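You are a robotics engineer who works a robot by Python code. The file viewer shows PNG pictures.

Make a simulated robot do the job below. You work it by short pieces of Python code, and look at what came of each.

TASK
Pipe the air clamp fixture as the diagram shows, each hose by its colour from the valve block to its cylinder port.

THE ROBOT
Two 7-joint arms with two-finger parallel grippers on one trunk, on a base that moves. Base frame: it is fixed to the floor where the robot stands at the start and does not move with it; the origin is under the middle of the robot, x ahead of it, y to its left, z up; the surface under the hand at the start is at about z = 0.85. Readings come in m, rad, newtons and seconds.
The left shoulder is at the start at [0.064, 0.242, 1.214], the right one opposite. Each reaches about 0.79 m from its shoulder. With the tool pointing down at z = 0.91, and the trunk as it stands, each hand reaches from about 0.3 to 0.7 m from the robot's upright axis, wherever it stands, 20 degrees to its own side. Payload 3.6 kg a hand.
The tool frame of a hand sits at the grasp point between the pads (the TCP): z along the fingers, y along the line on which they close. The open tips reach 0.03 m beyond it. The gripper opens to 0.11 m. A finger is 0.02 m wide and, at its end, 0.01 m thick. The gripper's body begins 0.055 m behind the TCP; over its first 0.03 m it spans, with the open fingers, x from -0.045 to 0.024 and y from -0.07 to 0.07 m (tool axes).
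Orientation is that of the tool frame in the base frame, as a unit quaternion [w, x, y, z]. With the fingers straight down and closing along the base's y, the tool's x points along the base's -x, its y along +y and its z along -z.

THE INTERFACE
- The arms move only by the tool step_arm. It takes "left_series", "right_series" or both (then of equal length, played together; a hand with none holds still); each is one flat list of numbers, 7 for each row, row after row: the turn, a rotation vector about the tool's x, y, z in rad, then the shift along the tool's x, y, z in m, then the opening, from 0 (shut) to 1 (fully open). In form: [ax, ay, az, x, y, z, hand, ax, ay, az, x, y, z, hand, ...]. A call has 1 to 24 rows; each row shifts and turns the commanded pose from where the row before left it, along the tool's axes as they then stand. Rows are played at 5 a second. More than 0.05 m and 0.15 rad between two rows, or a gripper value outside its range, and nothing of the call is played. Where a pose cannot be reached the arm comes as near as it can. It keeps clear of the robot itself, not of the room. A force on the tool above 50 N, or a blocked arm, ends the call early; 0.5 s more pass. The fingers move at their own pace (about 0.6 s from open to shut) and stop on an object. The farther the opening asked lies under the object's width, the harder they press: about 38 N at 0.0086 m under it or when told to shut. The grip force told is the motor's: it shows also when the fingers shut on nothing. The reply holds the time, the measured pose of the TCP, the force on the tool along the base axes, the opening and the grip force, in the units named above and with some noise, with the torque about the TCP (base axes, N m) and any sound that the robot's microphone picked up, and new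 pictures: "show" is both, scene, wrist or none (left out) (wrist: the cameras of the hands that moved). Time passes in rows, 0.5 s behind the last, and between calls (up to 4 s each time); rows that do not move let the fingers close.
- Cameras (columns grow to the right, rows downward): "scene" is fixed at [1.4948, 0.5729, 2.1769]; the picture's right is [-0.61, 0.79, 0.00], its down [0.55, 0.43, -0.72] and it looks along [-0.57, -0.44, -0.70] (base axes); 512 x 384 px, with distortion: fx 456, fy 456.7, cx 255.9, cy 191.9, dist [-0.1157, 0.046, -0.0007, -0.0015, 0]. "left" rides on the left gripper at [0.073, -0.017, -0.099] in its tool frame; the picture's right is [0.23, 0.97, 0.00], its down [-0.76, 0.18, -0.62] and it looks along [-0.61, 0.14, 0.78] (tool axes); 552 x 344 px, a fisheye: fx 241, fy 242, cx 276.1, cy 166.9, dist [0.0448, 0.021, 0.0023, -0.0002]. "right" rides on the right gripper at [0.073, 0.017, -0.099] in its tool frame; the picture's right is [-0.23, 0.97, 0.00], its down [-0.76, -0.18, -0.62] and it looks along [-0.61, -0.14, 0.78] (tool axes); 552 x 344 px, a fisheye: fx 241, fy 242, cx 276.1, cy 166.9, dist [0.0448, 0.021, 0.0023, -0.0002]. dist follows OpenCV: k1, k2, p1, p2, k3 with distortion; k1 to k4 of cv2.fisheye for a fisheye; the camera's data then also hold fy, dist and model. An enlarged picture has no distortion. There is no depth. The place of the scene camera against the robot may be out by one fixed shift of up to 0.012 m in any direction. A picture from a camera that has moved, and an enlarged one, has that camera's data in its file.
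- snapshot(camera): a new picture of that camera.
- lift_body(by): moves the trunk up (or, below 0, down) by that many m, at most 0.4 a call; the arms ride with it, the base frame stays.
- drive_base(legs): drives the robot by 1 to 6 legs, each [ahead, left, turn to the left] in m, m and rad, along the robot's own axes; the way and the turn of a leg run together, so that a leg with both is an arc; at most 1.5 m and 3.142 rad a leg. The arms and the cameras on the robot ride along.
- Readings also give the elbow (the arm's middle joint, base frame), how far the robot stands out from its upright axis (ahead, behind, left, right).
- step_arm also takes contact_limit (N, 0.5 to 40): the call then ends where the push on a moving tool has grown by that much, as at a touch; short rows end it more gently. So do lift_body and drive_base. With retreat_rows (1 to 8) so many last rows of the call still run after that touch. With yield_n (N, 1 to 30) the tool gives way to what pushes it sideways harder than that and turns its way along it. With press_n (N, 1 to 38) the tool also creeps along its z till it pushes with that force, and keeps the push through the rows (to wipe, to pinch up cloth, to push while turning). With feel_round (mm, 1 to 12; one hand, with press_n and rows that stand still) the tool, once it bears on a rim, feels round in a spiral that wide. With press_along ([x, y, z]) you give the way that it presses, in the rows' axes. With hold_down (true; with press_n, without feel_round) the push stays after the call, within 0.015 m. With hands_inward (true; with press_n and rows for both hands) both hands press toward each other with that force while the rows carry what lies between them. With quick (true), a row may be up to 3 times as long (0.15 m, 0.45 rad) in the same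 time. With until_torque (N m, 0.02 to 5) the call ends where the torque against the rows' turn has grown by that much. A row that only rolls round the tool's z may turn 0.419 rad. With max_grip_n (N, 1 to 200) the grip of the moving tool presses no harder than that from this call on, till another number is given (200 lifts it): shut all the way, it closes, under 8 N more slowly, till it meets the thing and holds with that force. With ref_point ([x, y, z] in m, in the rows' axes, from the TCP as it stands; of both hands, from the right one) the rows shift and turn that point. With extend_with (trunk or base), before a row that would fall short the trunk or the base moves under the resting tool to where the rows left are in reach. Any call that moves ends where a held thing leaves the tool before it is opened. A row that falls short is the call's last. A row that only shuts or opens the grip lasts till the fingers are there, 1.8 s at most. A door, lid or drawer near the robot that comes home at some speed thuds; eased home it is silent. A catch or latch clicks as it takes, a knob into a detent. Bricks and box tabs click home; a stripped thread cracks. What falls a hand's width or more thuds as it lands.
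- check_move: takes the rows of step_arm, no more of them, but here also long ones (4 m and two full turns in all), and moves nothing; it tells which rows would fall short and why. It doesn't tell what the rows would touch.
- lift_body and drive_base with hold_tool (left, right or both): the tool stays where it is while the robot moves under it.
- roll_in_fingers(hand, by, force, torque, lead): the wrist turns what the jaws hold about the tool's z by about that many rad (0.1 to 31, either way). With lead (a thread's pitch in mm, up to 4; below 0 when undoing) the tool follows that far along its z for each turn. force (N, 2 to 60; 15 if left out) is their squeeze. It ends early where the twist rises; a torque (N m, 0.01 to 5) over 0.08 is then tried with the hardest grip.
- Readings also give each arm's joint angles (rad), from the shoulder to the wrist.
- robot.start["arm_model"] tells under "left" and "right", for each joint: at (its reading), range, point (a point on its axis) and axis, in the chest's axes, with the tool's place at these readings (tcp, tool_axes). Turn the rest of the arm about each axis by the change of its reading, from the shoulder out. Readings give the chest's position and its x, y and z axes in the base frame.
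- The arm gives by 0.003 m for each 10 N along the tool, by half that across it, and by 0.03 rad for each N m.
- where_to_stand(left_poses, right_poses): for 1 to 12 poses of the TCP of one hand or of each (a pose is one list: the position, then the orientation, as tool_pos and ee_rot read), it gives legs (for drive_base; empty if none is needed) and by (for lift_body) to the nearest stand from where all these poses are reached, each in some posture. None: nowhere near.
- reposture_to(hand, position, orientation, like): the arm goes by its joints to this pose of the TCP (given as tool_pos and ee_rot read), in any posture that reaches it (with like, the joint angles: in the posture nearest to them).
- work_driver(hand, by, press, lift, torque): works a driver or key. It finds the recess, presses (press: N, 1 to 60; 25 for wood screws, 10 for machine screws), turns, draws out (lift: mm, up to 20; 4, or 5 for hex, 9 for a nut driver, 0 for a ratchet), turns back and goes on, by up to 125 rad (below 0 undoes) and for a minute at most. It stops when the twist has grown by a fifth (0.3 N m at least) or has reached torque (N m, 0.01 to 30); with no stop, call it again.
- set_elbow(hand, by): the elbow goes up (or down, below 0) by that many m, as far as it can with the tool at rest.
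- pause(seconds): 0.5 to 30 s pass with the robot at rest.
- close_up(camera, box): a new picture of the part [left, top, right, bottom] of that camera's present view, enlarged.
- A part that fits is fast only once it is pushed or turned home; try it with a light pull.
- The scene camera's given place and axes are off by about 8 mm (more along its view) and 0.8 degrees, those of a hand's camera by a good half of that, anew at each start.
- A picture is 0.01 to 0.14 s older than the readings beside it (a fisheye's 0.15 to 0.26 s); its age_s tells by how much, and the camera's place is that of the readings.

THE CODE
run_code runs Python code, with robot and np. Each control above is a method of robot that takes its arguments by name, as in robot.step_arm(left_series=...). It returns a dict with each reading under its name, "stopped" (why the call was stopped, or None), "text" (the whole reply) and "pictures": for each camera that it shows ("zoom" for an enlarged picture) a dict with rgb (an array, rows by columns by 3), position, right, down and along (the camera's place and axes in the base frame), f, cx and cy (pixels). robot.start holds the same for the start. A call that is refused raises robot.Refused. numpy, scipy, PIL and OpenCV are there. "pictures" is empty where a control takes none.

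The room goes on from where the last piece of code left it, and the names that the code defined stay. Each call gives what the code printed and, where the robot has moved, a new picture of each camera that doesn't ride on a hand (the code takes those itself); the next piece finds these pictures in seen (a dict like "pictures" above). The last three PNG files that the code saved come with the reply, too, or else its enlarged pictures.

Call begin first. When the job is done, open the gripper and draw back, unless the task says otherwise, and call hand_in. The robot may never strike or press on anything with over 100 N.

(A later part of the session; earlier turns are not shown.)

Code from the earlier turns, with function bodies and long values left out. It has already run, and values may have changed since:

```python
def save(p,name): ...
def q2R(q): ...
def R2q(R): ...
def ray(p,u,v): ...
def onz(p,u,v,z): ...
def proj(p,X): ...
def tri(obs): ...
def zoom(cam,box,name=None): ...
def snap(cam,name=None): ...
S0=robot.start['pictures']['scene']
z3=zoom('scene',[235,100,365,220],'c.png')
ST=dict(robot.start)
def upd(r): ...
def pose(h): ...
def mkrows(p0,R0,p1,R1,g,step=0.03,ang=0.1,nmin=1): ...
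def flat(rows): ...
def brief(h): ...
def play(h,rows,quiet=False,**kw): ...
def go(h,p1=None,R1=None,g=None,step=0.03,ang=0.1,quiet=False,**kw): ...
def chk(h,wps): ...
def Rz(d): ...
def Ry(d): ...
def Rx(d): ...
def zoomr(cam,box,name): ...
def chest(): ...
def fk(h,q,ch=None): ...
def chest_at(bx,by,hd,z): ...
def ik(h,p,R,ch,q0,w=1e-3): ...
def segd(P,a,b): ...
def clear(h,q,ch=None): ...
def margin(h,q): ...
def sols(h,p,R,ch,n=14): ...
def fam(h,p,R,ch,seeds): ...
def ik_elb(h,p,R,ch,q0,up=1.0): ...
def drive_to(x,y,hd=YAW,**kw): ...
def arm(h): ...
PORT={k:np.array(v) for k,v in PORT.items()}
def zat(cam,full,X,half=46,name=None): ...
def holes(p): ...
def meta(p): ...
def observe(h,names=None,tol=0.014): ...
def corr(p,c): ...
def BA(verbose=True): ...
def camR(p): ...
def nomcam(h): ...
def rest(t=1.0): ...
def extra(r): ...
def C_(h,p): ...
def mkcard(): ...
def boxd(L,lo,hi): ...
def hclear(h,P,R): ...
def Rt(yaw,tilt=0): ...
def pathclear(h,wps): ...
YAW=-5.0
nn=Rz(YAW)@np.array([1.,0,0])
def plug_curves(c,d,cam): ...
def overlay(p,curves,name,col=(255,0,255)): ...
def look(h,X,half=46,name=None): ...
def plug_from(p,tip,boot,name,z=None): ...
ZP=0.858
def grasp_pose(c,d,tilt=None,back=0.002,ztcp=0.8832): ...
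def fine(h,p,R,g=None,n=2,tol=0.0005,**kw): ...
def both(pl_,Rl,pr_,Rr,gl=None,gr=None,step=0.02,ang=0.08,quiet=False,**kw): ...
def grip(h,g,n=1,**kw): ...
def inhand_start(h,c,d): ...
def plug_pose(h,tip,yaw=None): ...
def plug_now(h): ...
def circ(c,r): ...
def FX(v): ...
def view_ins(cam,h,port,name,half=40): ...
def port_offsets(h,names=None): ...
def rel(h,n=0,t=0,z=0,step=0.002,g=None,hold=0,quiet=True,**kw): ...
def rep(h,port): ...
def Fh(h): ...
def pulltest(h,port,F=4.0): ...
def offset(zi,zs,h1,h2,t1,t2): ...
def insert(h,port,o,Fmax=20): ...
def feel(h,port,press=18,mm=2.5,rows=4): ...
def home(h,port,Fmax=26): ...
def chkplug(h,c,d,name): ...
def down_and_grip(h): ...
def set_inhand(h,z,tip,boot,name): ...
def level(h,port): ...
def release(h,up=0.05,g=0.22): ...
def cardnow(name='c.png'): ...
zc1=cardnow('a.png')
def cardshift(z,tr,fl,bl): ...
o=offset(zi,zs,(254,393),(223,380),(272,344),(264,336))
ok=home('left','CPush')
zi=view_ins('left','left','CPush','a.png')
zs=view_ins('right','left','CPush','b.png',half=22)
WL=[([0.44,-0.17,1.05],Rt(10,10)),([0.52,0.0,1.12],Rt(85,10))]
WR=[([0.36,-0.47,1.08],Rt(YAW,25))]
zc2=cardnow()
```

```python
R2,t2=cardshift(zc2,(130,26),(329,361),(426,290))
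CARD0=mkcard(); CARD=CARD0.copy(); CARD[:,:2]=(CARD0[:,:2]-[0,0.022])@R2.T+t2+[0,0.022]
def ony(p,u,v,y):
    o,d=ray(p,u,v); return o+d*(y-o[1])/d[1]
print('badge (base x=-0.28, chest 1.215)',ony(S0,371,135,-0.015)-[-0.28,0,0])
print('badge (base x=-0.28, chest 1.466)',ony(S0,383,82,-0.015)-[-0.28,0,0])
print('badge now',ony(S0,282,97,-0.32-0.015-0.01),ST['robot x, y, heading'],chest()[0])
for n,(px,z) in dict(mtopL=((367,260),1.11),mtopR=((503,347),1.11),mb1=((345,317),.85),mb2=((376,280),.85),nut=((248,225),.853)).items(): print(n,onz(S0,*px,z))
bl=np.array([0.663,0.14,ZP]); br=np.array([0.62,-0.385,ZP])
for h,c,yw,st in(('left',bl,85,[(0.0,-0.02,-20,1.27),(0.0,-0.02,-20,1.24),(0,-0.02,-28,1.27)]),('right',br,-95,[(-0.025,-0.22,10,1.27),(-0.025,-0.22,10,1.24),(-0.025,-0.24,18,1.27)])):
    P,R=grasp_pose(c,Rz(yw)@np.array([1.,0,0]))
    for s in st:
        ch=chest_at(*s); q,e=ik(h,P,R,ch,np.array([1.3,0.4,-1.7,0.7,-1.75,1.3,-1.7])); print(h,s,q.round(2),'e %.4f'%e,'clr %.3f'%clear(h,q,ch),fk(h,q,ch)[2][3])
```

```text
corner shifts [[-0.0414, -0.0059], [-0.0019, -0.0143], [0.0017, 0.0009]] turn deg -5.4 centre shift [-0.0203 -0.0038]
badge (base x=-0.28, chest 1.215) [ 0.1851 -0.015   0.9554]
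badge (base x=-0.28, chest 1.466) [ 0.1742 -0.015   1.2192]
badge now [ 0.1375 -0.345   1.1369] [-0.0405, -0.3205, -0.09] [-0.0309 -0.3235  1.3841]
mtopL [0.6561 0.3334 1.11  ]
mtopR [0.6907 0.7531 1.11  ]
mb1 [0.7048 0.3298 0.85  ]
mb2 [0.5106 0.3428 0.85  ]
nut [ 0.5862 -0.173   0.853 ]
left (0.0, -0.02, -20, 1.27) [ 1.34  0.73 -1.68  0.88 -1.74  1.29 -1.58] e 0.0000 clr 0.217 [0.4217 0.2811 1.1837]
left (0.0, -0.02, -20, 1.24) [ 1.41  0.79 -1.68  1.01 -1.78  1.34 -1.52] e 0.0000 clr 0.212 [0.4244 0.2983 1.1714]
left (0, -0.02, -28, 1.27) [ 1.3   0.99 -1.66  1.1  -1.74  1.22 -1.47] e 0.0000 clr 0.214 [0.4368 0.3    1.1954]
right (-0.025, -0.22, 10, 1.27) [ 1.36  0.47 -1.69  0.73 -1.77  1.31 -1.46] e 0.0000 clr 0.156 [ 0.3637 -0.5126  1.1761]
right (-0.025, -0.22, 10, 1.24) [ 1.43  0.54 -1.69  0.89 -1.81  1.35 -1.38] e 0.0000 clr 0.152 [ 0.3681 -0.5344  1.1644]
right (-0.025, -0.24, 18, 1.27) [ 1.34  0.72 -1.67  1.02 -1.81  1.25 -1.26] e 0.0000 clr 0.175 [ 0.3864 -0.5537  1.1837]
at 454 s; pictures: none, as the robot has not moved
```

```python
MC=[]
for a in np.linspace(0,1,20):
    for b in np.linspace(0,1,20): MC.append((np.array([0.656,0.345,1.11])*(1-a)+np.array([0.69,0.76,1.11])*a)*b+(np.array([0.51,0.355,.85])*(1-a)+np.array([0.545,0.77,.85])*a)*(1-b))
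CARD=np.vstack([CARD,MC])
go('right',[0.40,-0.58,1.20],Rt(-50,10),quiet=True)
both([0.48,-0.02,1.30],Rt(85,10),[0.40,-0.60,1.34],Rt(-90,10)); arm('left'); arm('right')
drive_to(-0.018,-0.03,-5.0)
drive_to(-0.012,-0.03,-27.0); brief('left'); brief('right')
r=upd(robot.lift_body(by=-0.095,contact_limit=8)); extra(r); print(chest()[0]); arm('left'); arm('right'); brief('left'); brief('right')
zc2=cardnow()
```

```text
left pos [ 0.4775 -0.017   1.2989] z [-0.016 -0.171 -0.985] y [-0.996  0.085  0.001] F [-0.8, 0.2, 0.0] T [0.0, 0.01, 0.01] w 0.0447 gf 0.0 stop None t 458.7
right pos [ 0.4012 -0.5975  1.3368] z [ 0.003  0.172 -0.985] y [ 1.    -0.007  0.002] F [-0.9, 0.1, -0.1] T [0.0, -0.01, -0.01] w 0.0444 gf 0.0 stop None t 458.7
   left q [ 1.983  0.972 -1.813  1.44  -1.85   1.946 -1.735] elb [0.2242, 0.1398, 1.4531] clr 0.334
   right q [ 2.094  0.798 -1.836  1.597 -1.696  1.878 -1.487] elb [0.1565, -0.7887, 1.49] clr 0.425
base [-0.0191, -0.0359, -0.094] None
base [-0.0134, -0.0301, -0.47] None
left pos [0.5843 0.0584 1.2981] z [-0.073 -0.158 -0.985] y [-0.895  0.446 -0.005] F [-0.3, -0.1, 0.1] T [-0.01, 0.0, 0.01] w 0.0447 gf 0.2 stop None t 463.0
right pos [ 0.301  -0.4538  1.3363] z [ 0.067  0.161 -0.985] y [ 0.928 -0.372  0.002] F [0.2, 0.6, -0.3] T [-0.01, 0.01, 0.0] w 0.0444 gf 0.1 stop None t 463.0
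[ 0.0134 -0.046   1.2892]
   left q [ 1.925  1.031 -1.648  1.522 -1.958  2.026 -1.723] elb [0.4105, 0.3062, 1.3389] clr 0.257
   right q [ 2.035  0.846 -1.674  1.67  -1.815  1.976 -1.463] elb [0.0145, -0.559, 1.3703] clr 0.255
left pos [0.5827 0.0592 1.2036] z [-0.073 -0.158 -0.985] y [-0.895  0.446 -0.005] F [0.6, 0.1, -0.1] T [0.0, 0.0, 0.0] w 0.0447 gf 0.0 stop None t 469.5
right pos [ 0.2997 -0.452   1.2402] z [ 0.066  0.158 -0.985] y [ 0.929 -0.371  0.003] F [-0.1, -0.8, -0.3] T [-0.01, 0.02, 0.01] w 0.0444 gf 0.1 stop None t 469.5
at 470 s; pictures: scene, c.png
```

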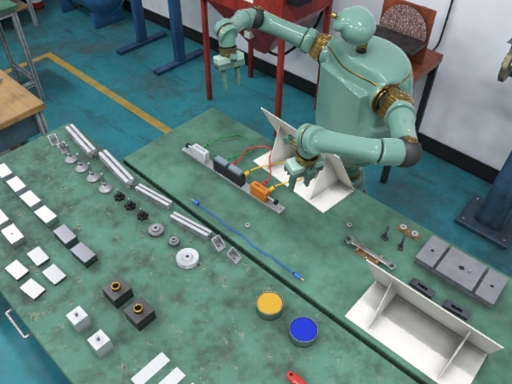

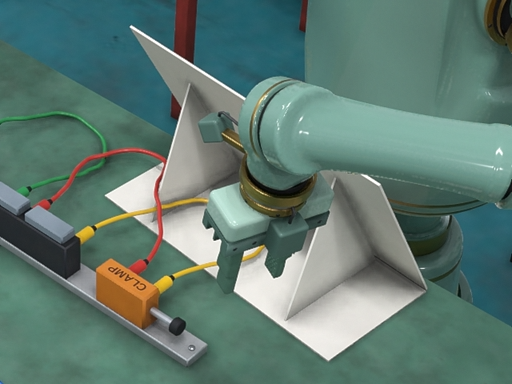

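```python
P,R=grasp_pose(bl,Rz(85)@np.array([1.,0,0]))
chk('left',[(P+[0,0,0.09],R),(P,R)])
go('left',P+[0,0,0.09],R); rest(); arm('left')
zl=look('left',bl,46,'a.png'); snap('left','b.png')
```

```text
every row is in reach
left pos [0.6646 0.142  0.973 ] z [-0.013 -0.174 -0.985] y [-0.996  0.088 -0.002] F [0.3, -0.2, -0.2] T [-0.01, 0.0, -0.01] w 0.0447 gf 0.1 stop None t 471.8
   left q [ 1.388  1.009 -1.597  1.103 -1.834  1.44  -1.555] elb [0.4148, 0.2986, 1.2378] clr 0.164
at 473 s; pictures: scene, a.png, b.png
```

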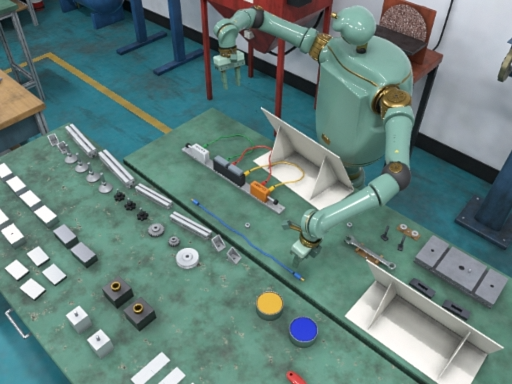

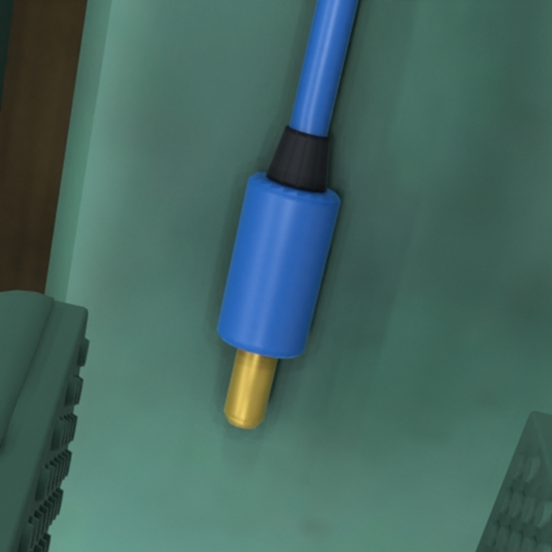

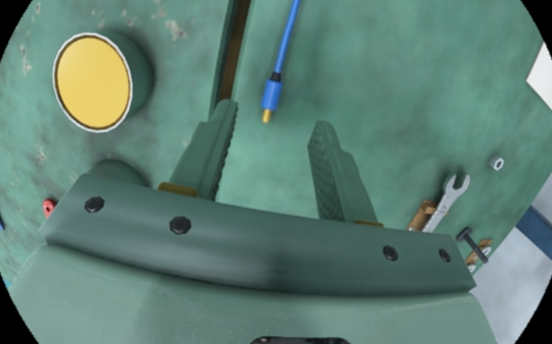

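```python
cl,dl=plug_from(zl,(243,420),(309,133),'a.png')
Pl,Rl_=grasp_pose(cl,dl,back=0.0025); print(Pl)
go('left',Pl+[0,0,0.03],Rl_,g=0.27,step=0.012); rest(0.5)
fine('left',Pl+[0,0,0.018],Rl_,n=1); arm('left')
zl=chkplug('left',cl,dl,'b.png')
```

```text
centre [0.6637 0.1348 0.858 ] yaw 85.0 len 0.0470
[0.6639 0.1368 0.8832]
left pos [0.6648 0.1353 0.9126] z [-0.02  -0.178 -0.984] y [-0.996  0.087  0.005] F [0.1, 0.2, -0.1] T [0.04, -0.02, 0.02] w 0.0292 gf 0.0 stop None t 474.3
left pos [0.6619 0.1382 0.9006] z [-0.013 -0.171 -0.985] y [-0.996  0.088 -0.002] F [-0.2, 0.0, 0.5] T [0.01, 0.0, 0.0] w 0.0292 gf 0.0 stop None t 476.1
   left q [ 1.236  0.899 -1.569  0.934 -1.772  1.297 -1.59 ] elb [0.4193, 0.2712, 1.204] clr 0.158
at 476 s; pictures: scene, a.png, b.png
```

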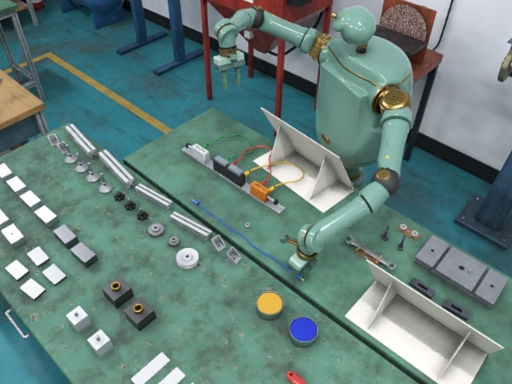

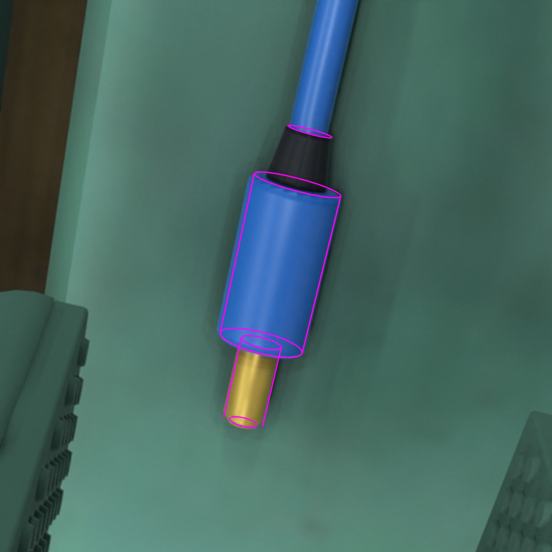

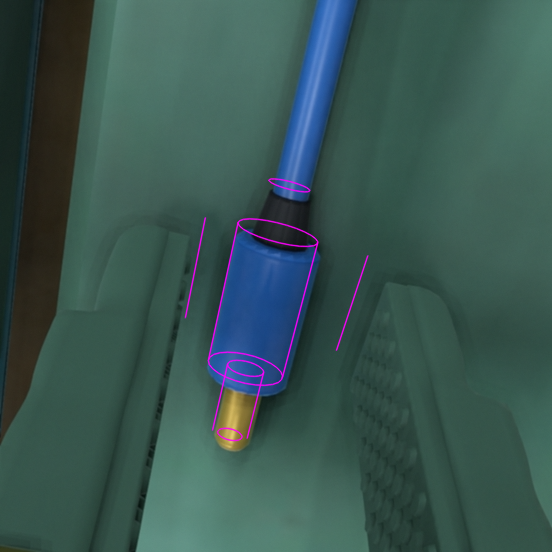

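```python
rel('left',0.001,0,0)
down_and_grip('left')
zl=C_('left',zoom('left',[215,70,335,190],'b.png'))
```

```text
left pos [0.6647 0.1386 0.8821] z [-0.013 -0.171 -0.985] y [-0.996  0.088 -0.002] F [0.1, -0.1, -0.6] T [0.0, 0.0, -0.02] w 0.0292 gf 0.0 stop None t 478.8
left pos [0.6647 0.1381 0.8823] z [-0.016 -0.171 -0.985] y [-0.996  0.088  0.001] F [-0.2, 0.7, -0.1] T [-0.03, -0.03, 0.01] w 0.0134 gf 37.7 stop None t 480.2
at 480 s; pictures: scene, b.png
```

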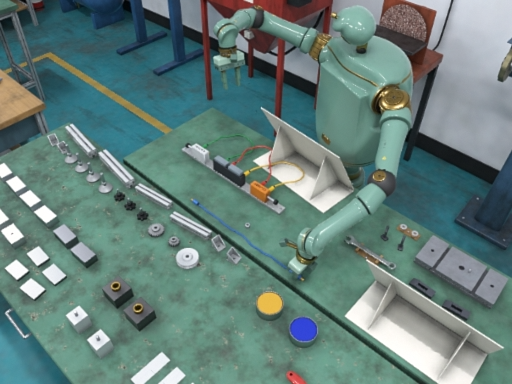

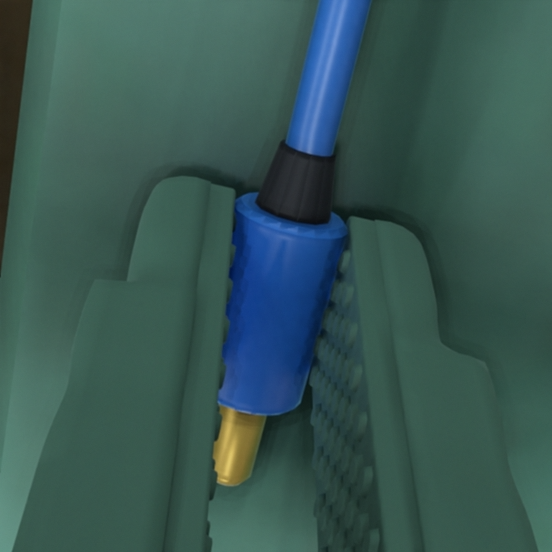

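```python
set_inhand('left',zl,(231,474),(310,152),'b.png')
Pl,_=pose('left')
go('left',Pl+[0,-0.008,0.06],step=0.012,quiet=True)
go('left',Pl+[-0.01,-0.035,0.16],step=0.015,quiet=True); rest(0.5); zoom('scene',[175,170,325,290],'a.png')
go('left',[0.59,0.098,1.045],Rt(92,10),step=0.012,quiet=True)
go('left',[0.525,0.09,1.045],Rt(100,10),step=0.012); rest(0.5); arm('left'); zoom('scene',[175,150,325,270],'c.png')
```

```text
centre [0.6647 0.1347 0.858 ] yaw 85.3 len 0.0478
left in hand c [-0.0008 -0.0003  0.0245] d [-0.9851  0.0065 -0.172 ]
left pos [0.5249 0.0898 1.0445] z [ 0.027 -0.172 -0.985] y [-0.986 -0.17   0.002] F [0.5, 0.1, -0.3] T [0.07, 0.01, 0.02] w 0.0134 gf 38.0 stop None t 487.4
   left q [ 1.471  1.288 -1.557  1.95  -2.066  1.524 -0.719] elb [0.368, 0.3691, 1.2708] clr 0.222
at 488 s; pictures: scene, b.png, a.png, c.png
```

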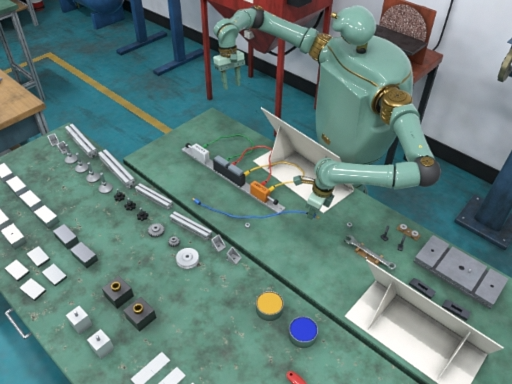

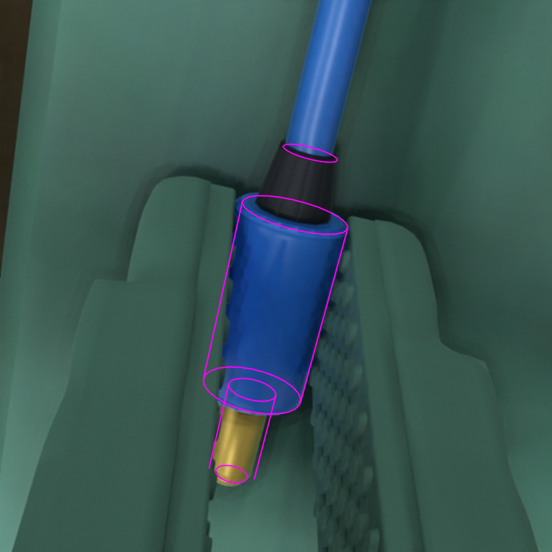

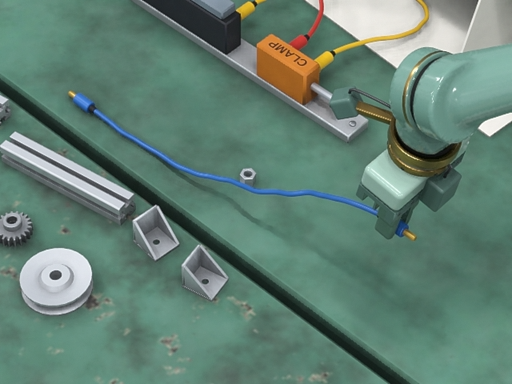

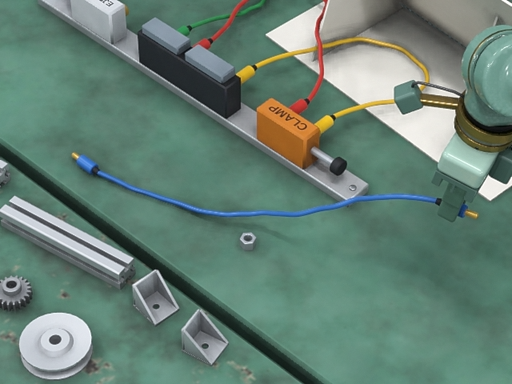

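```python
drive_to(-0.025,-0.10,-12.0,hold_tool='left'); brief('left'); arm('left')
drive_to(-0.032,-0.22,0.0,hold_tool='left'); brief('left'); arm('left')
drive_to(-0.032,-0.225,13.0,hold_tool='left'); brief('left'); arm('left'); brief('right'); print(chest()[0])
zc2=cardnow(); zb_=zoom('scene',[175,170,255,240],'a.png')
```

```text
base [-0.0158, -0.1034, -0.212] None
left pos [0.5251 0.0902 1.0422] z [ 0.03  -0.171 -0.985] y [-0.986 -0.167 -0.001] F [0.0, 0.0, -0.8] T [0.02, 0.02, -0.01] w 0.0134 gf 37.8 stop None t 490.8
   left q [ 1.546  1.018 -1.614  1.703 -2.007  1.546 -0.972] elb [0.3191, 0.3311, 1.2659] clr 0.224
base [-0.0158, -0.2199, 0.002] None
left pos [0.5263 0.0883 1.0427] z [ 0.031 -0.17  -0.985] y [-0.986 -0.167 -0.002] F [0.7, -0.3, 0.1] T [0.04, 0.01, -0.02] w 0.0134 gf 38.1 stop None t 494.1
   left q [ 1.574  0.852 -1.641  1.361 -1.927  1.592 -1.388] elb [0.2556, 0.2375, 1.2676] clr 0.204
base [-0.0289, -0.2304, 0.222] None
left pos [0.5263 0.0888 1.0435] z [ 0.031 -0.167 -0.985] y [-0.986 -0.164 -0.003] F [-0.1, -0.7, -0.5] T [0.05, -0.01, 0.01] w 0.0134 gf 37.6 stop None t 496.7
   left q [ 1.583  0.354 -1.663  0.831 -1.876  1.651 -1.674] elb [0.2366, 0.1625, 1.2674] clr 0.172
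right pos [ 0.4743 -0.3519  1.2412] z [-0.053  0.164 -0.985] y [0.951 0.308 0.   ] F [0.3, 0.0, -0.5] T [0.05, -0.02, 0.03] w 0.0444 gf 0.0 stop None t 496.7
[-0.0054 -0.2217  1.2872]
at 497 s; pictures: scene, c.png, a.png
```

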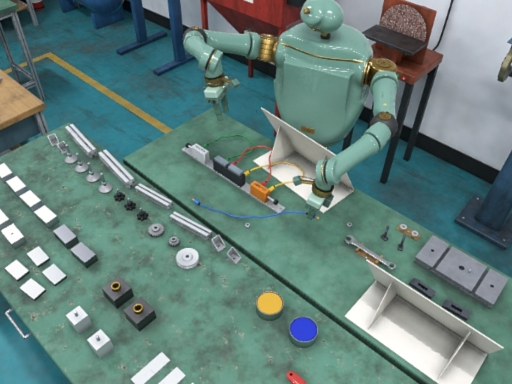

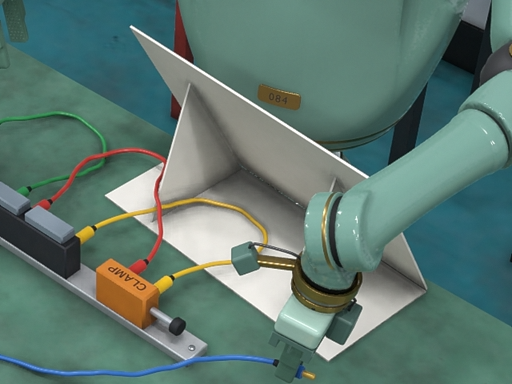

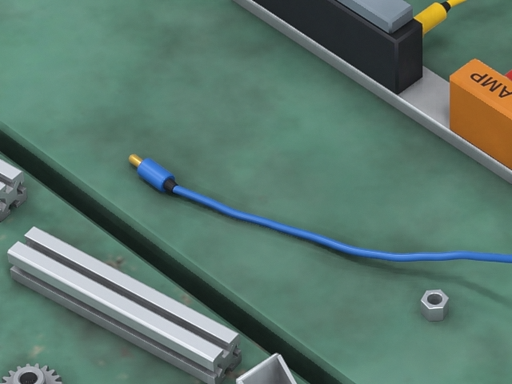

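```python
T=onz(zb_,132,158,ZP); Bt=onz(zb_,176,189,ZP); d=(T-Bt)/np.linalg.norm(T-Bt); br=(T+Bt)/2+[0,0.025,0]; print(br,np.degrees(np.arctan2(d[1],d[0])))
P,R=grasp_pose(br,d)
chk('right',[(P+[0,0,0.09],R),(P,R)])
q,e=ik('right',P,R,chest(),np.array([1.3,0.4,-1.7,0.7,-1.75,1.3,-1.5])); print(q,e,clear('right',q))
go('right',P+[0,0,0.09],R); rest(); arm('right')
zr=look('right',br,46,'a.png'); snap('right','b.png')
```

```text
[ 0.6202 -0.3898  0.858 ] -94.22317796265588
every row is in reach
[ 1.2939  0.437  -1.6738  0.5769 -1.7204  1.2951 -1.5609] 3.11435516736563e-06 0.15674140165437833
right pos [ 0.6218 -0.3939  0.9712] z [ 0.011  0.173 -0.985] y [ 0.997 -0.074 -0.002] F [-0.1, -0.2, 0.4] T [-0.04, 0.0, 0.01] w 0.0444 gf 0.0 stop None t 499.5
   right q [ 1.456  0.595 -1.67   0.888 -1.822  1.44  -1.433] elb [0.3632, -0.539, 1.2336] clr 0.195
at 501 s; pictures: scene, a.png, b.png
```

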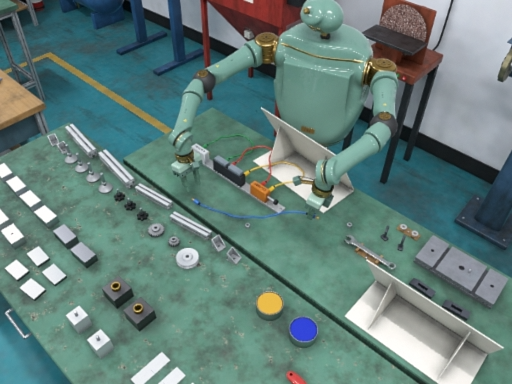

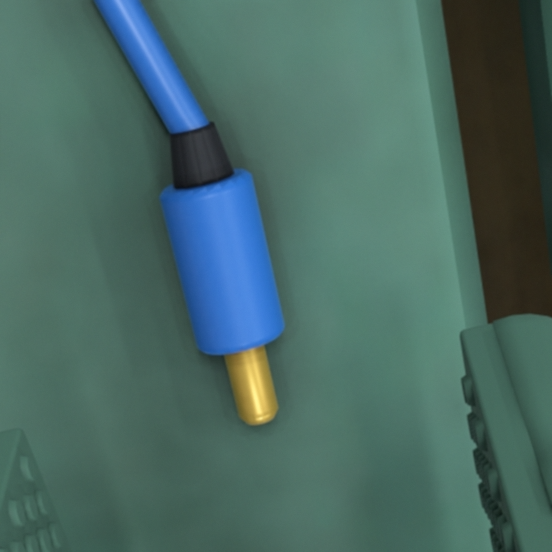

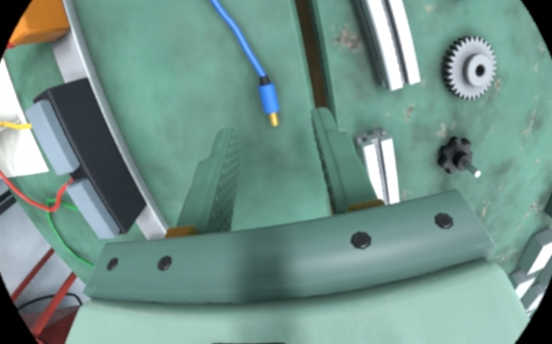

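```python
cr,dr=plug_from(zr,(260,417),(192,129),'a.png')
Pr,Rr_=grasp_pose(cr,dr,back=0.003); print(Pr)
go('right',Pr+[0,0,0.03],Rr_,g=0.27,step=0.012); rest(0.5)
fine('right',Pr+[0,0,0.018],Rr_,n=1); arm('right')
zr=chkplug('right',cr,dr,'b.png')
```

```text
centre [ 0.6131 -0.3825  0.858 ] yaw -94.7 len 0.0473
[ 0.613  -0.384   0.8832]
right pos [ 0.6122 -0.3819  0.9142] z [ 0.011  0.176 -0.984] y [ 0.997 -0.082 -0.003] F [0.2, 0.0, -0.3] T [-0.02, 0.05, 0.02] w 0.0292 gf 0.1 stop None t 501.9
right pos [ 0.614  -0.3826  0.9022] z [ 0.017  0.167 -0.986] y [ 0.997 -0.082  0.003] F [-0.1, -0.1, -0.2] T [0.0, -0.02, -0.06] w 0.0292 gf 0.1 stop None t 503.6
   right q [ 1.323  0.511 -1.651  0.768 -1.81   1.311 -1.421] elb [0.3613, -0.5152, 1.1956] clr 0.171
at 504 s; pictures: scene, a.png, b.png
```

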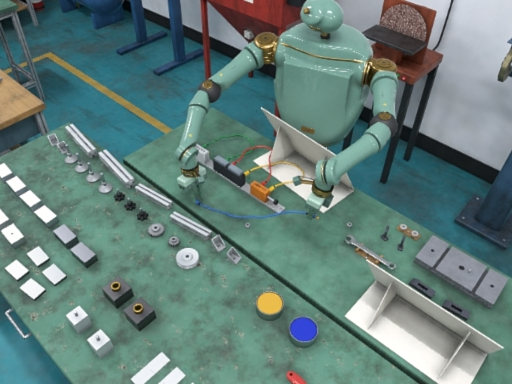

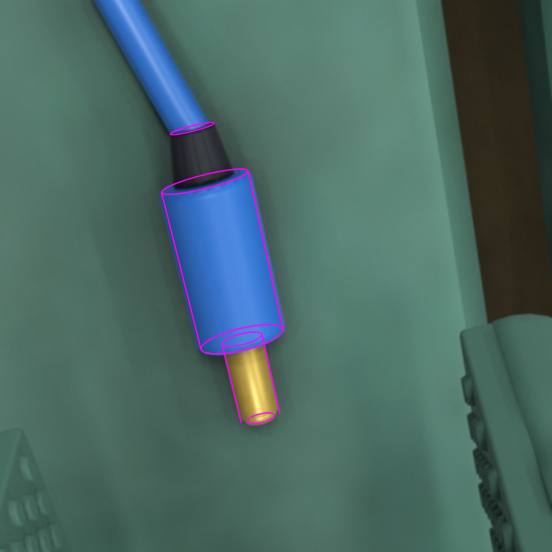

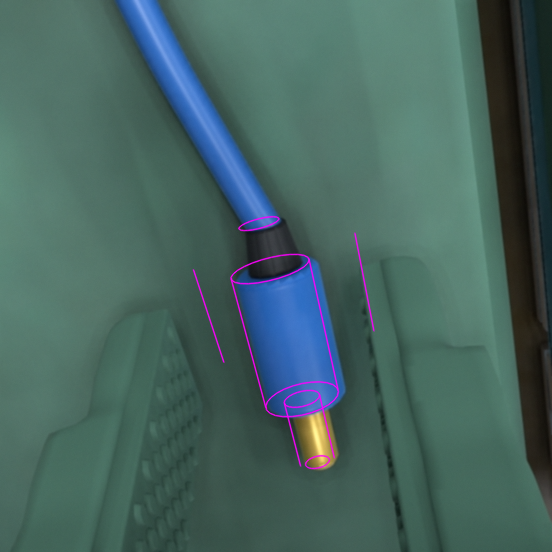

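```python
rel('right',0.001,0,0)
down_and_grip('right')
zr=C_('right',zoom('right',[215,70,335,190],'a.png'))
```

```text
right pos [ 0.6156 -0.3834  0.8831] z [ 0.018  0.168 -0.986] y [ 0.997 -0.083  0.004] F [0.5, 0.3, -0.5] T [-0.03, -0.03, 0.01] w 0.0292 gf 0.2 stop None t 506.3
right pos [ 0.6153 -0.3831  0.8829] z [ 0.018  0.168 -0.986] y [ 0.997 -0.083  0.004] F [-0.7, -0.3, 0.0] T [0.02, 0.04, -0.02] w 0.0134 gf 37.9 stop None t 508.2
at 508 s; pictures: scene, a.png
```

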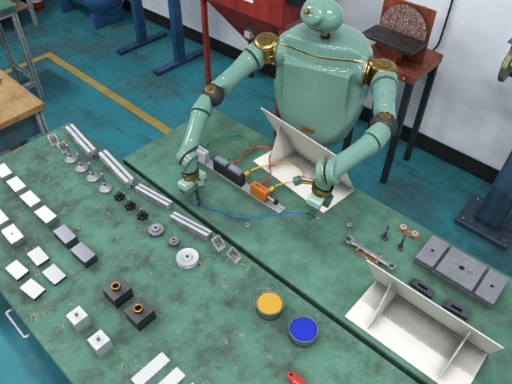

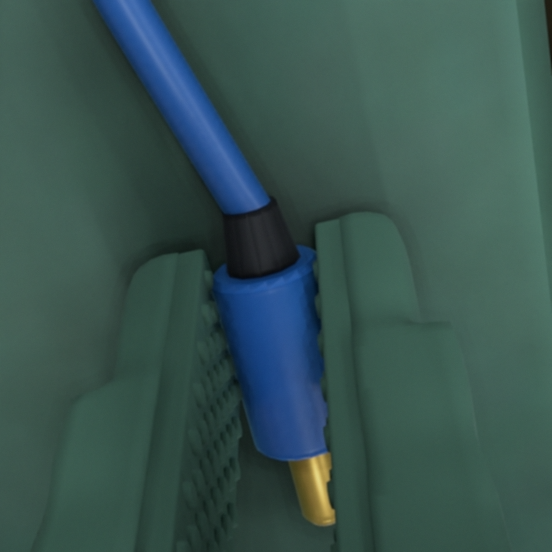

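```python
set_inhand('right',zr,(322,516),(250,209),'a.png')
Pr,_=pose('right')
go('right',Pr+[-0.005,0,0.06],step=0.012,quiet=True)
both([0.51,0.09,1.07],Rt(100,10),[0.585,-0.375,1.07],Rt(-85,10),step=0.015)
r=upd(robot.lift_body(by=0.09)); extra(r); print(chest()[0])
drive_to(-0.04,-0.30,-5.0); drive_to(-0.048,-0.40,-5.0); brief('left'); brief('right')
WL=[([0.47,-0.27,1.10],Rt(50,10))]; WR=[([0.43,-0.65,1.10],Rt(-60,10))]
print(pathclear('left',WL),pathclear('right',WR))
both(*WL[0],*WR[0]); arm('left'); arm('right'); rest(0.5); zoom('scene',[155,60,335,240],'c.png')
```

```text
centre [ 0.6131 -0.3841  0.858 ] yaw -95.8 len 0.0475
right in hand c [-0.0054 -0.0022  0.0243] d [-0.9854 -0.0183 -0.1695]
left pos [0.5107 0.0904 1.0699] z [ 0.025 -0.169 -0.985] y [-0.985 -0.175  0.005] F [0.6, -0.2, -0.4] T [-0.01, 0.0, 0.03] w 0.0134 gf 38.2 stop None t 512.0
right pos [ 0.5827 -0.3753  1.0708] z [-0.01   0.174 -0.985] y [0.996 0.086 0.005] F [0.8, -1.0, -0.7] T [-0.06, -0.02, -0.02] w 0.0134 gf 37.7 stop None t 512.0
[-0.0194 -0.2239  1.3784]
base [-0.0575, -0.2912, -0.092] None
base [-0.0425, -0.4051, -0.089] None
left pos [ 0.5693 -0.2656  1.1609] z [-0.025 -0.172 -0.985] y [-0.991  0.137  0.001] F [-0.5, 0.6, -0.1] T [0.0, -0.01, 0.0] w 0.0134 gf 38.0 stop None t 517.8
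right pos [ 0.4977 -0.7303  1.1611] z [ 0.041  0.17  -0.985] y [ 0.974 -0.225  0.001] F [-0.2, 0.9, -0.4] T [-0.02, -0.01, -0.03] w 0.0134 gf 38.3 stop None t 517.8
(0.144, 'body', array([ 0.47, -0.27,  1.1 ])) (0.278, 'cam', array([ 0.43, -0.65,  1.1 ]))
left pos [ 0.4714 -0.2714  1.0996] z [-0.107 -0.134 -0.985] y [-0.767  0.641 -0.004] F [-0.1, -0.4, -1.3] T [0.0, -0.01, 0.0] w 0.0134 gf 38.1 stop None t 520.3
right pos [ 0.4292 -0.6506  1.1005] z [-0.095  0.154 -0.983] y [ 0.866  0.5   -0.006] F [0.5, 0.0, 0.1] T [-0.02, -0.01, 0.0] w 0.0134 gf 38.2 stop None t 520.3
   left q [ 1.566  0.571 -1.812  1.393 -1.82   1.513 -1.843] elb [0.2957, -0.0447, 1.3595] clr 0.236
   right q [ 1.552  0.658 -1.785  1.436 -1.848  1.548 -1.902] elb [0.2144, -0.8353, 1.3601] clr 0.377
at 521 s; pictures: scene, a.png, c.png
```

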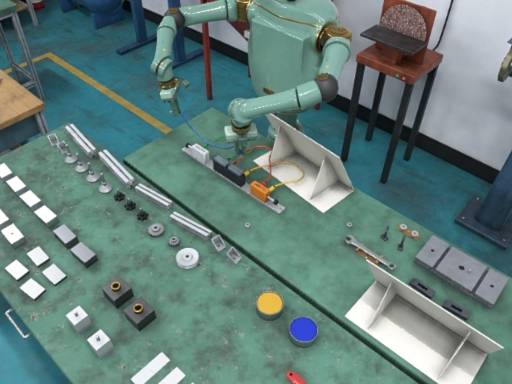

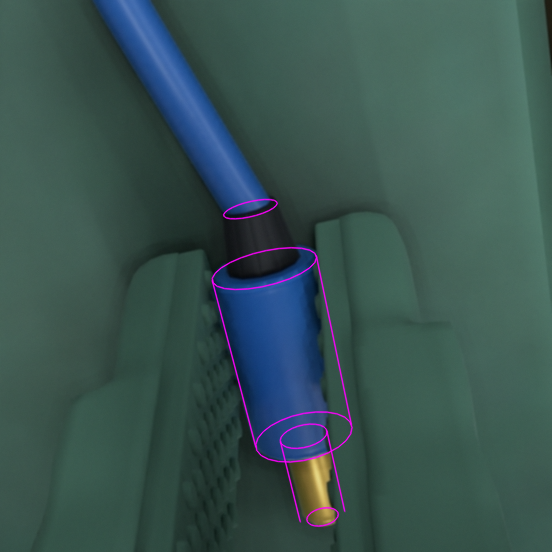

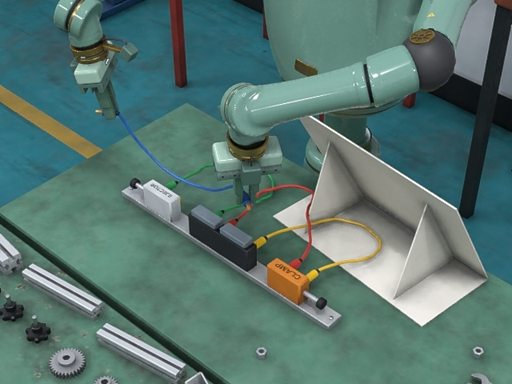

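```python
WL=[([0.39,-0.37,1.11],Rt(25,10))]; WR=[([0.35,-0.66,1.11],Rt(-25,10))]
print(pathclear('left',WL),pathclear('right',WR))
both(*WL[0],*WR[0],step=0.015); arm('left'); arm('right'); rest(0.5); zoom('scene',[155,60,315,210],'a.png'); snap('left','b.png'); snap('right','c.png')
```

```text
(0.101, 'body', array([ 0.39, -0.37,  1.11])) (0.254, 'cam', array([ 0.364, -0.658,  1.108]))
left pos [ 0.3875 -0.3676  1.1088] z [-0.159 -0.074 -0.984] y [-0.42   0.908 -0.   ] F [0.5, 0.1, -0.8] T [0.02, -0.02, -0.02] w 0.0134 gf 37.6 stop None t 523.1
right pos [ 0.3523 -0.6599  1.1097] z [-0.154  0.071 -0.986] y [ 0.423  0.906 -0.001] F [0.0, -0.2, -0.4] T [-0.03, -0.01, 0.02] w 0.0134 gf 37.8 stop None t 523.1
   left q [ 1.602  0.408 -1.831  1.613 -1.85   1.532 -1.913] elb [0.3132, -0.0923, 1.3695] clr 0.195
   right q [ 1.644  0.803 -1.888  1.785 -1.902  1.583 -2.323] elb [0.1822, -0.8702, 1.3782] clr 0.344
at 524 s; pictures: scene, a.png, b.png, c.png
```

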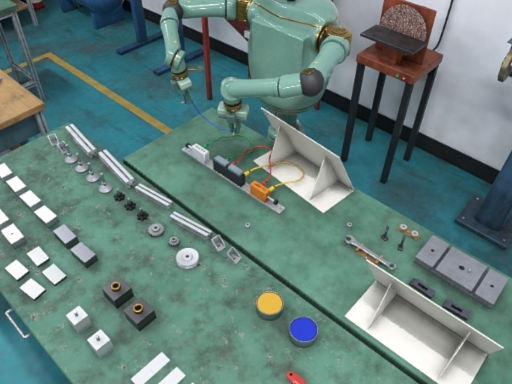

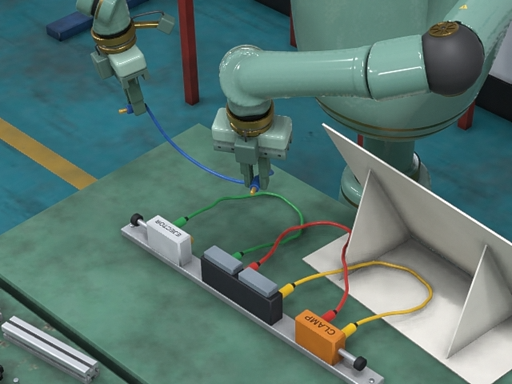

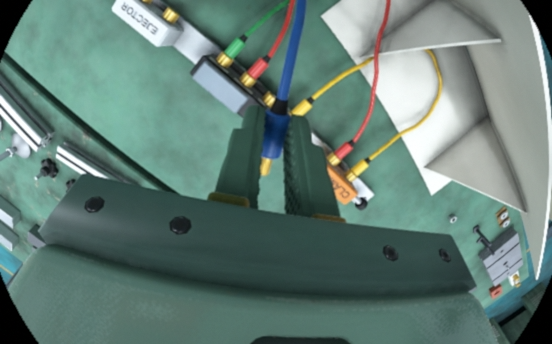

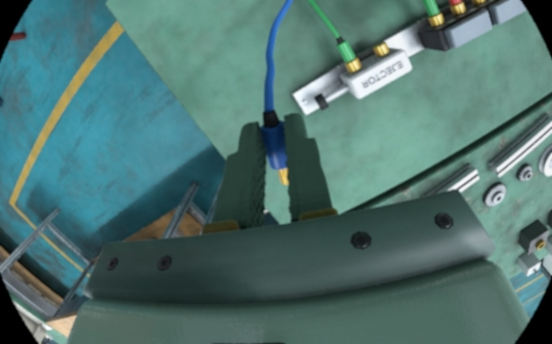

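```python
WL=[([0.36,-0.42,1.04],Rt(8,10)),([0.36,-0.40,0.98],Rt(3,10))]; WR=[([0.33,-0.66,1.04],Rt(-5,10)),([0.33,-0.63,0.98],Rt(5,10))]
print(pathclear('left',WL),pathclear('right',WR))
both(*WL[0],*WR[0],step=0.012,quiet=True); rest(0.5); zoom('scene',[175,70,315,200],'a.png')
both(*WL[1],*WR[1],step=0.01); arm('left'); arm('right'); rest(0.5); zoom('scene',[175,70,315,200],'b.png'); snap('left','c.png')
```

```text
(0.061, 'cam', array([ 0.36, -0.4 ,  0.98])) (0.21, 'body', array([ 0.33, -0.63,  0.98]))
left pos [ 0.3626 -0.3991  0.9803] z [-0.173 -0.004 -0.985] y [-0.046  0.999  0.004] F [-0.2, 0.2, -0.8] T [-0.01, -0.01, 0.02] w 0.0134 gf 37.9 stop None t 528.2
right pos [ 0.3288 -0.6296  0.9781] z [-0.171 -0.016 -0.985] y [-0.09   0.996 -0.   ] F [0.1, 0.0, -0.8] T [-0.02, 0.01, -0.01] w 0.0134 gf 38.3 stop None t 528.2
   left q [ 1.382  0.204 -1.962  1.393 -1.92   1.358 -2.203] elb [0.3134, -0.155, 1.2991] clr 0.159
   right q [ 1.417  0.613 -2.012  1.656 -2.026  1.36  -2.637] elb [0.2136, -0.8264, 1.3189] clr 0.290
at 529 s; pictures: scene, a.png, b.png, c.png
```

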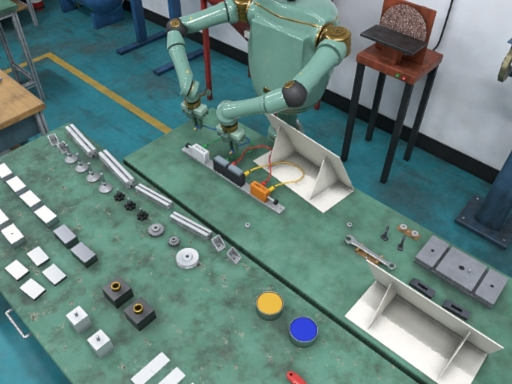

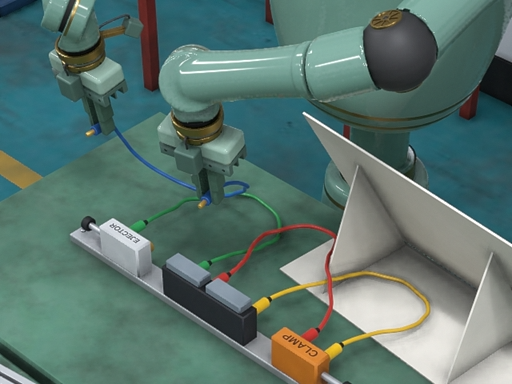

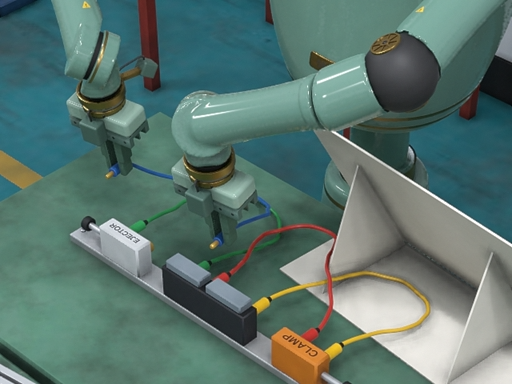

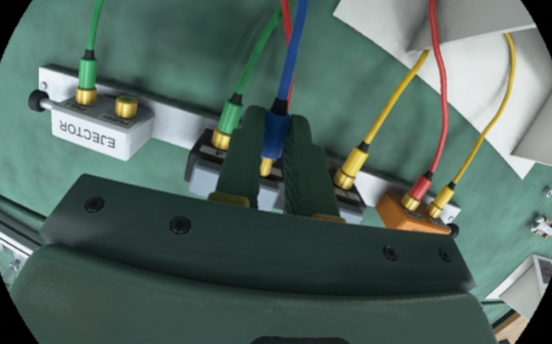

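```python
P,R=plug_pose('left',PORT['V2']-0.007*nn); print(P)
WL=[(P+[0.0,0.0,0.05],R),(P+[0,0,0.022],R),(P,R)]; WR=[([0.335,-0.58,0.965],Rt(10,10))]
print(pathclear('left',WL))
both(*WL[0],*WR[0],step=0.008,quiet=True); rest(0.5); arm('left')
go('left',*WL[1],step=0.006,contact_limit=4); rest(0.5)
fine('left',P,R,n=1,contact_limit=4); arm('left'); rest(0.5); rep('left','V2')
zi=view_ins('left','left','V2','a.png'); zs=view_ins('right','left','V2','b.png',half=22); zoom('scene',[175,70,315,200],'c.png')
```

```text
[ 0.3656 -0.3484  0.9171]
(0.045, 'cam', array([ 0.366, -0.348,  0.967]))
   left q [ 1.388  0.321 -2.014  1.47  -1.93   1.311 -2.347] elb [0.3103, -0.1159, 1.3036] clr 0.147
left pos [ 0.3647 -0.3474  0.9395] z [-0.171  0.015 -0.985] y [0.084 0.996 0.001] F [0.0, -0.3, -0.3] T [-0.01, -0.02, -0.01] w 0.0134 gf 37.7 stop None t 532.6
left pos [ 0.368  -0.3495  0.9144] z [-0.171  0.016 -0.985] y [ 0.094  0.996 -0.   ] F [1.0, 1.6, 0.2] T [-0.01, 0.03, -0.02] w 0.0134 gf 38.1 stop None t 534.9
   left q [ 1.279  0.255 -2.028  1.292 -1.923  1.244 -2.417] elb [0.3003, -0.1375, 1.266] clr 0.120
left tip-port mm [-3.6 -1.1 -0.3] F(n,t,z) [-0.6 -0.6 -0.2] T [0.03, -0.02, 0.03] w 0.0134 t 535.4
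at 535 s; pictures: scene, a.png, b.png, c.png
```

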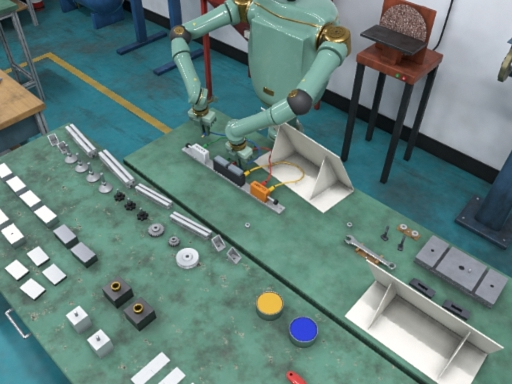

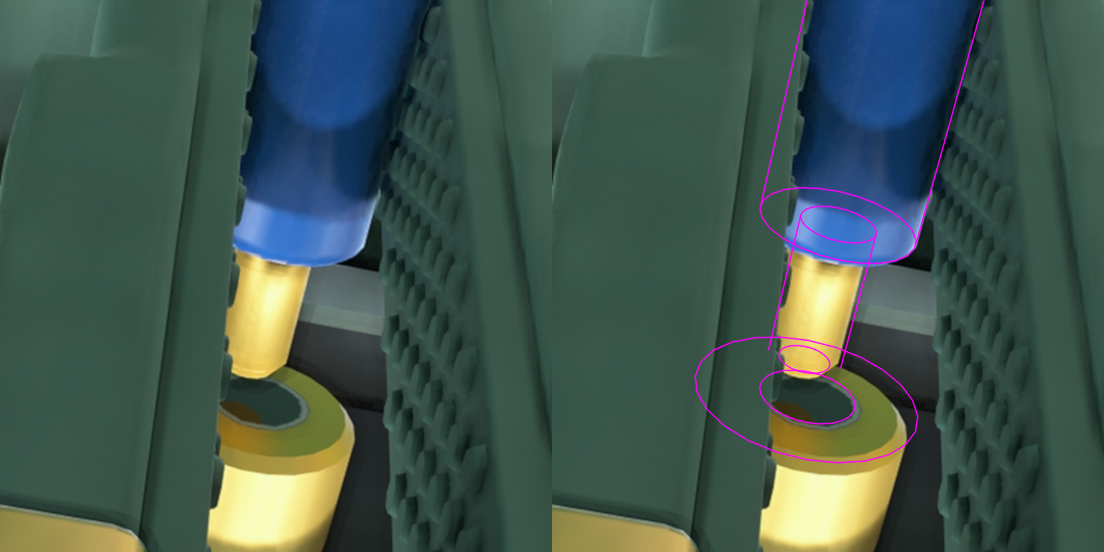

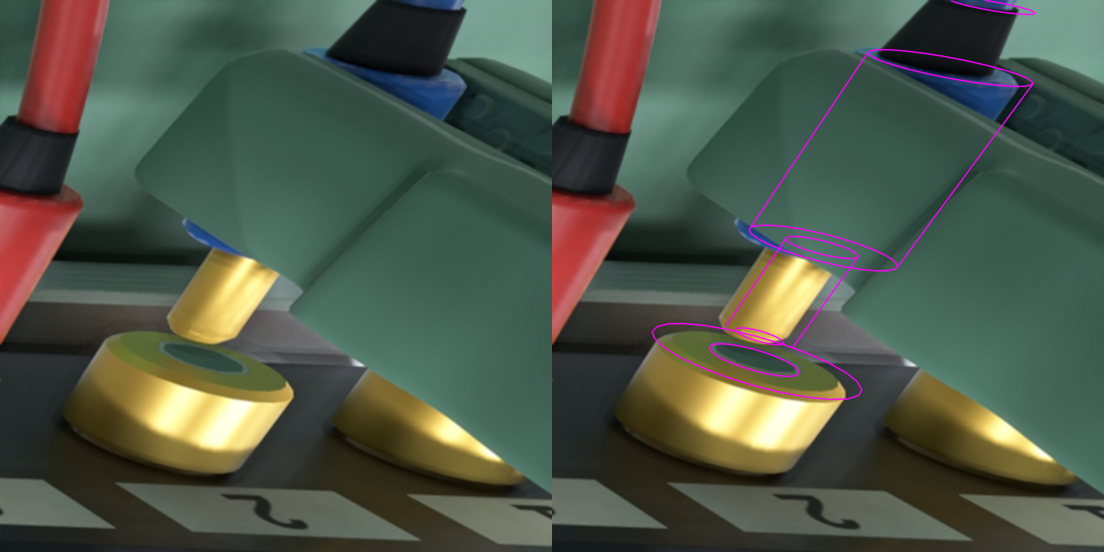

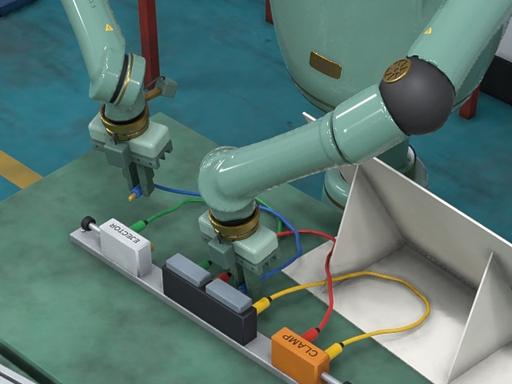

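```python
o=offset(zi,zs,(261,401),(203,358),(255,364),(202,334))
rel('left',-o[0]-0.002,-o[1],-o[2],hold=3); rep('left','V2')
r=feel('left','V2',press=14); brief('left')
zi=view_ins('left','left','V2','a.png'); zs=view_ins('right','left','V2','b.png',half=22)
```

```text
[0.0003, 0.0003] [0.0003, 0.0003] tip-hole (n,t,z) mm [-3.33 -1.27 -0.87]
left tip-port mm [-3.3 -1.4  0.2] F(n,t,z) [ 0.1  0.3 -0.5] T [0.03, 0.01, 0.01] w 0.0134 t 536.5
   >> the left tool went since the first touch: [0.0061, -0.0011, 0.0009] | stopped in row 4 (left hand): it sank and bears again, or is held from two sides; the commanded pose is now the measured one
left tip-port mm [8.5 1.4 0.5] F(n,t,z) [-2.3  0.4  1.3] T [0.0, 0.01, 0.0] w 0.0134 t 539.8
left pos [ 0.3822 -0.3492  0.9186] z [-0.211  0.043 -0.977] y [0.085 0.996 0.025] F [-2.3, 0.6, 1.3] T [0.0, 0.01, 0.0] w 0.0134 gf 37.9 stop stopped in row 4 (left hand): it sank and bears again, or is held from two sides; the commanded pose is now the measured one t 539.8
at 540 s; pictures: scene, a.png, b.png
```

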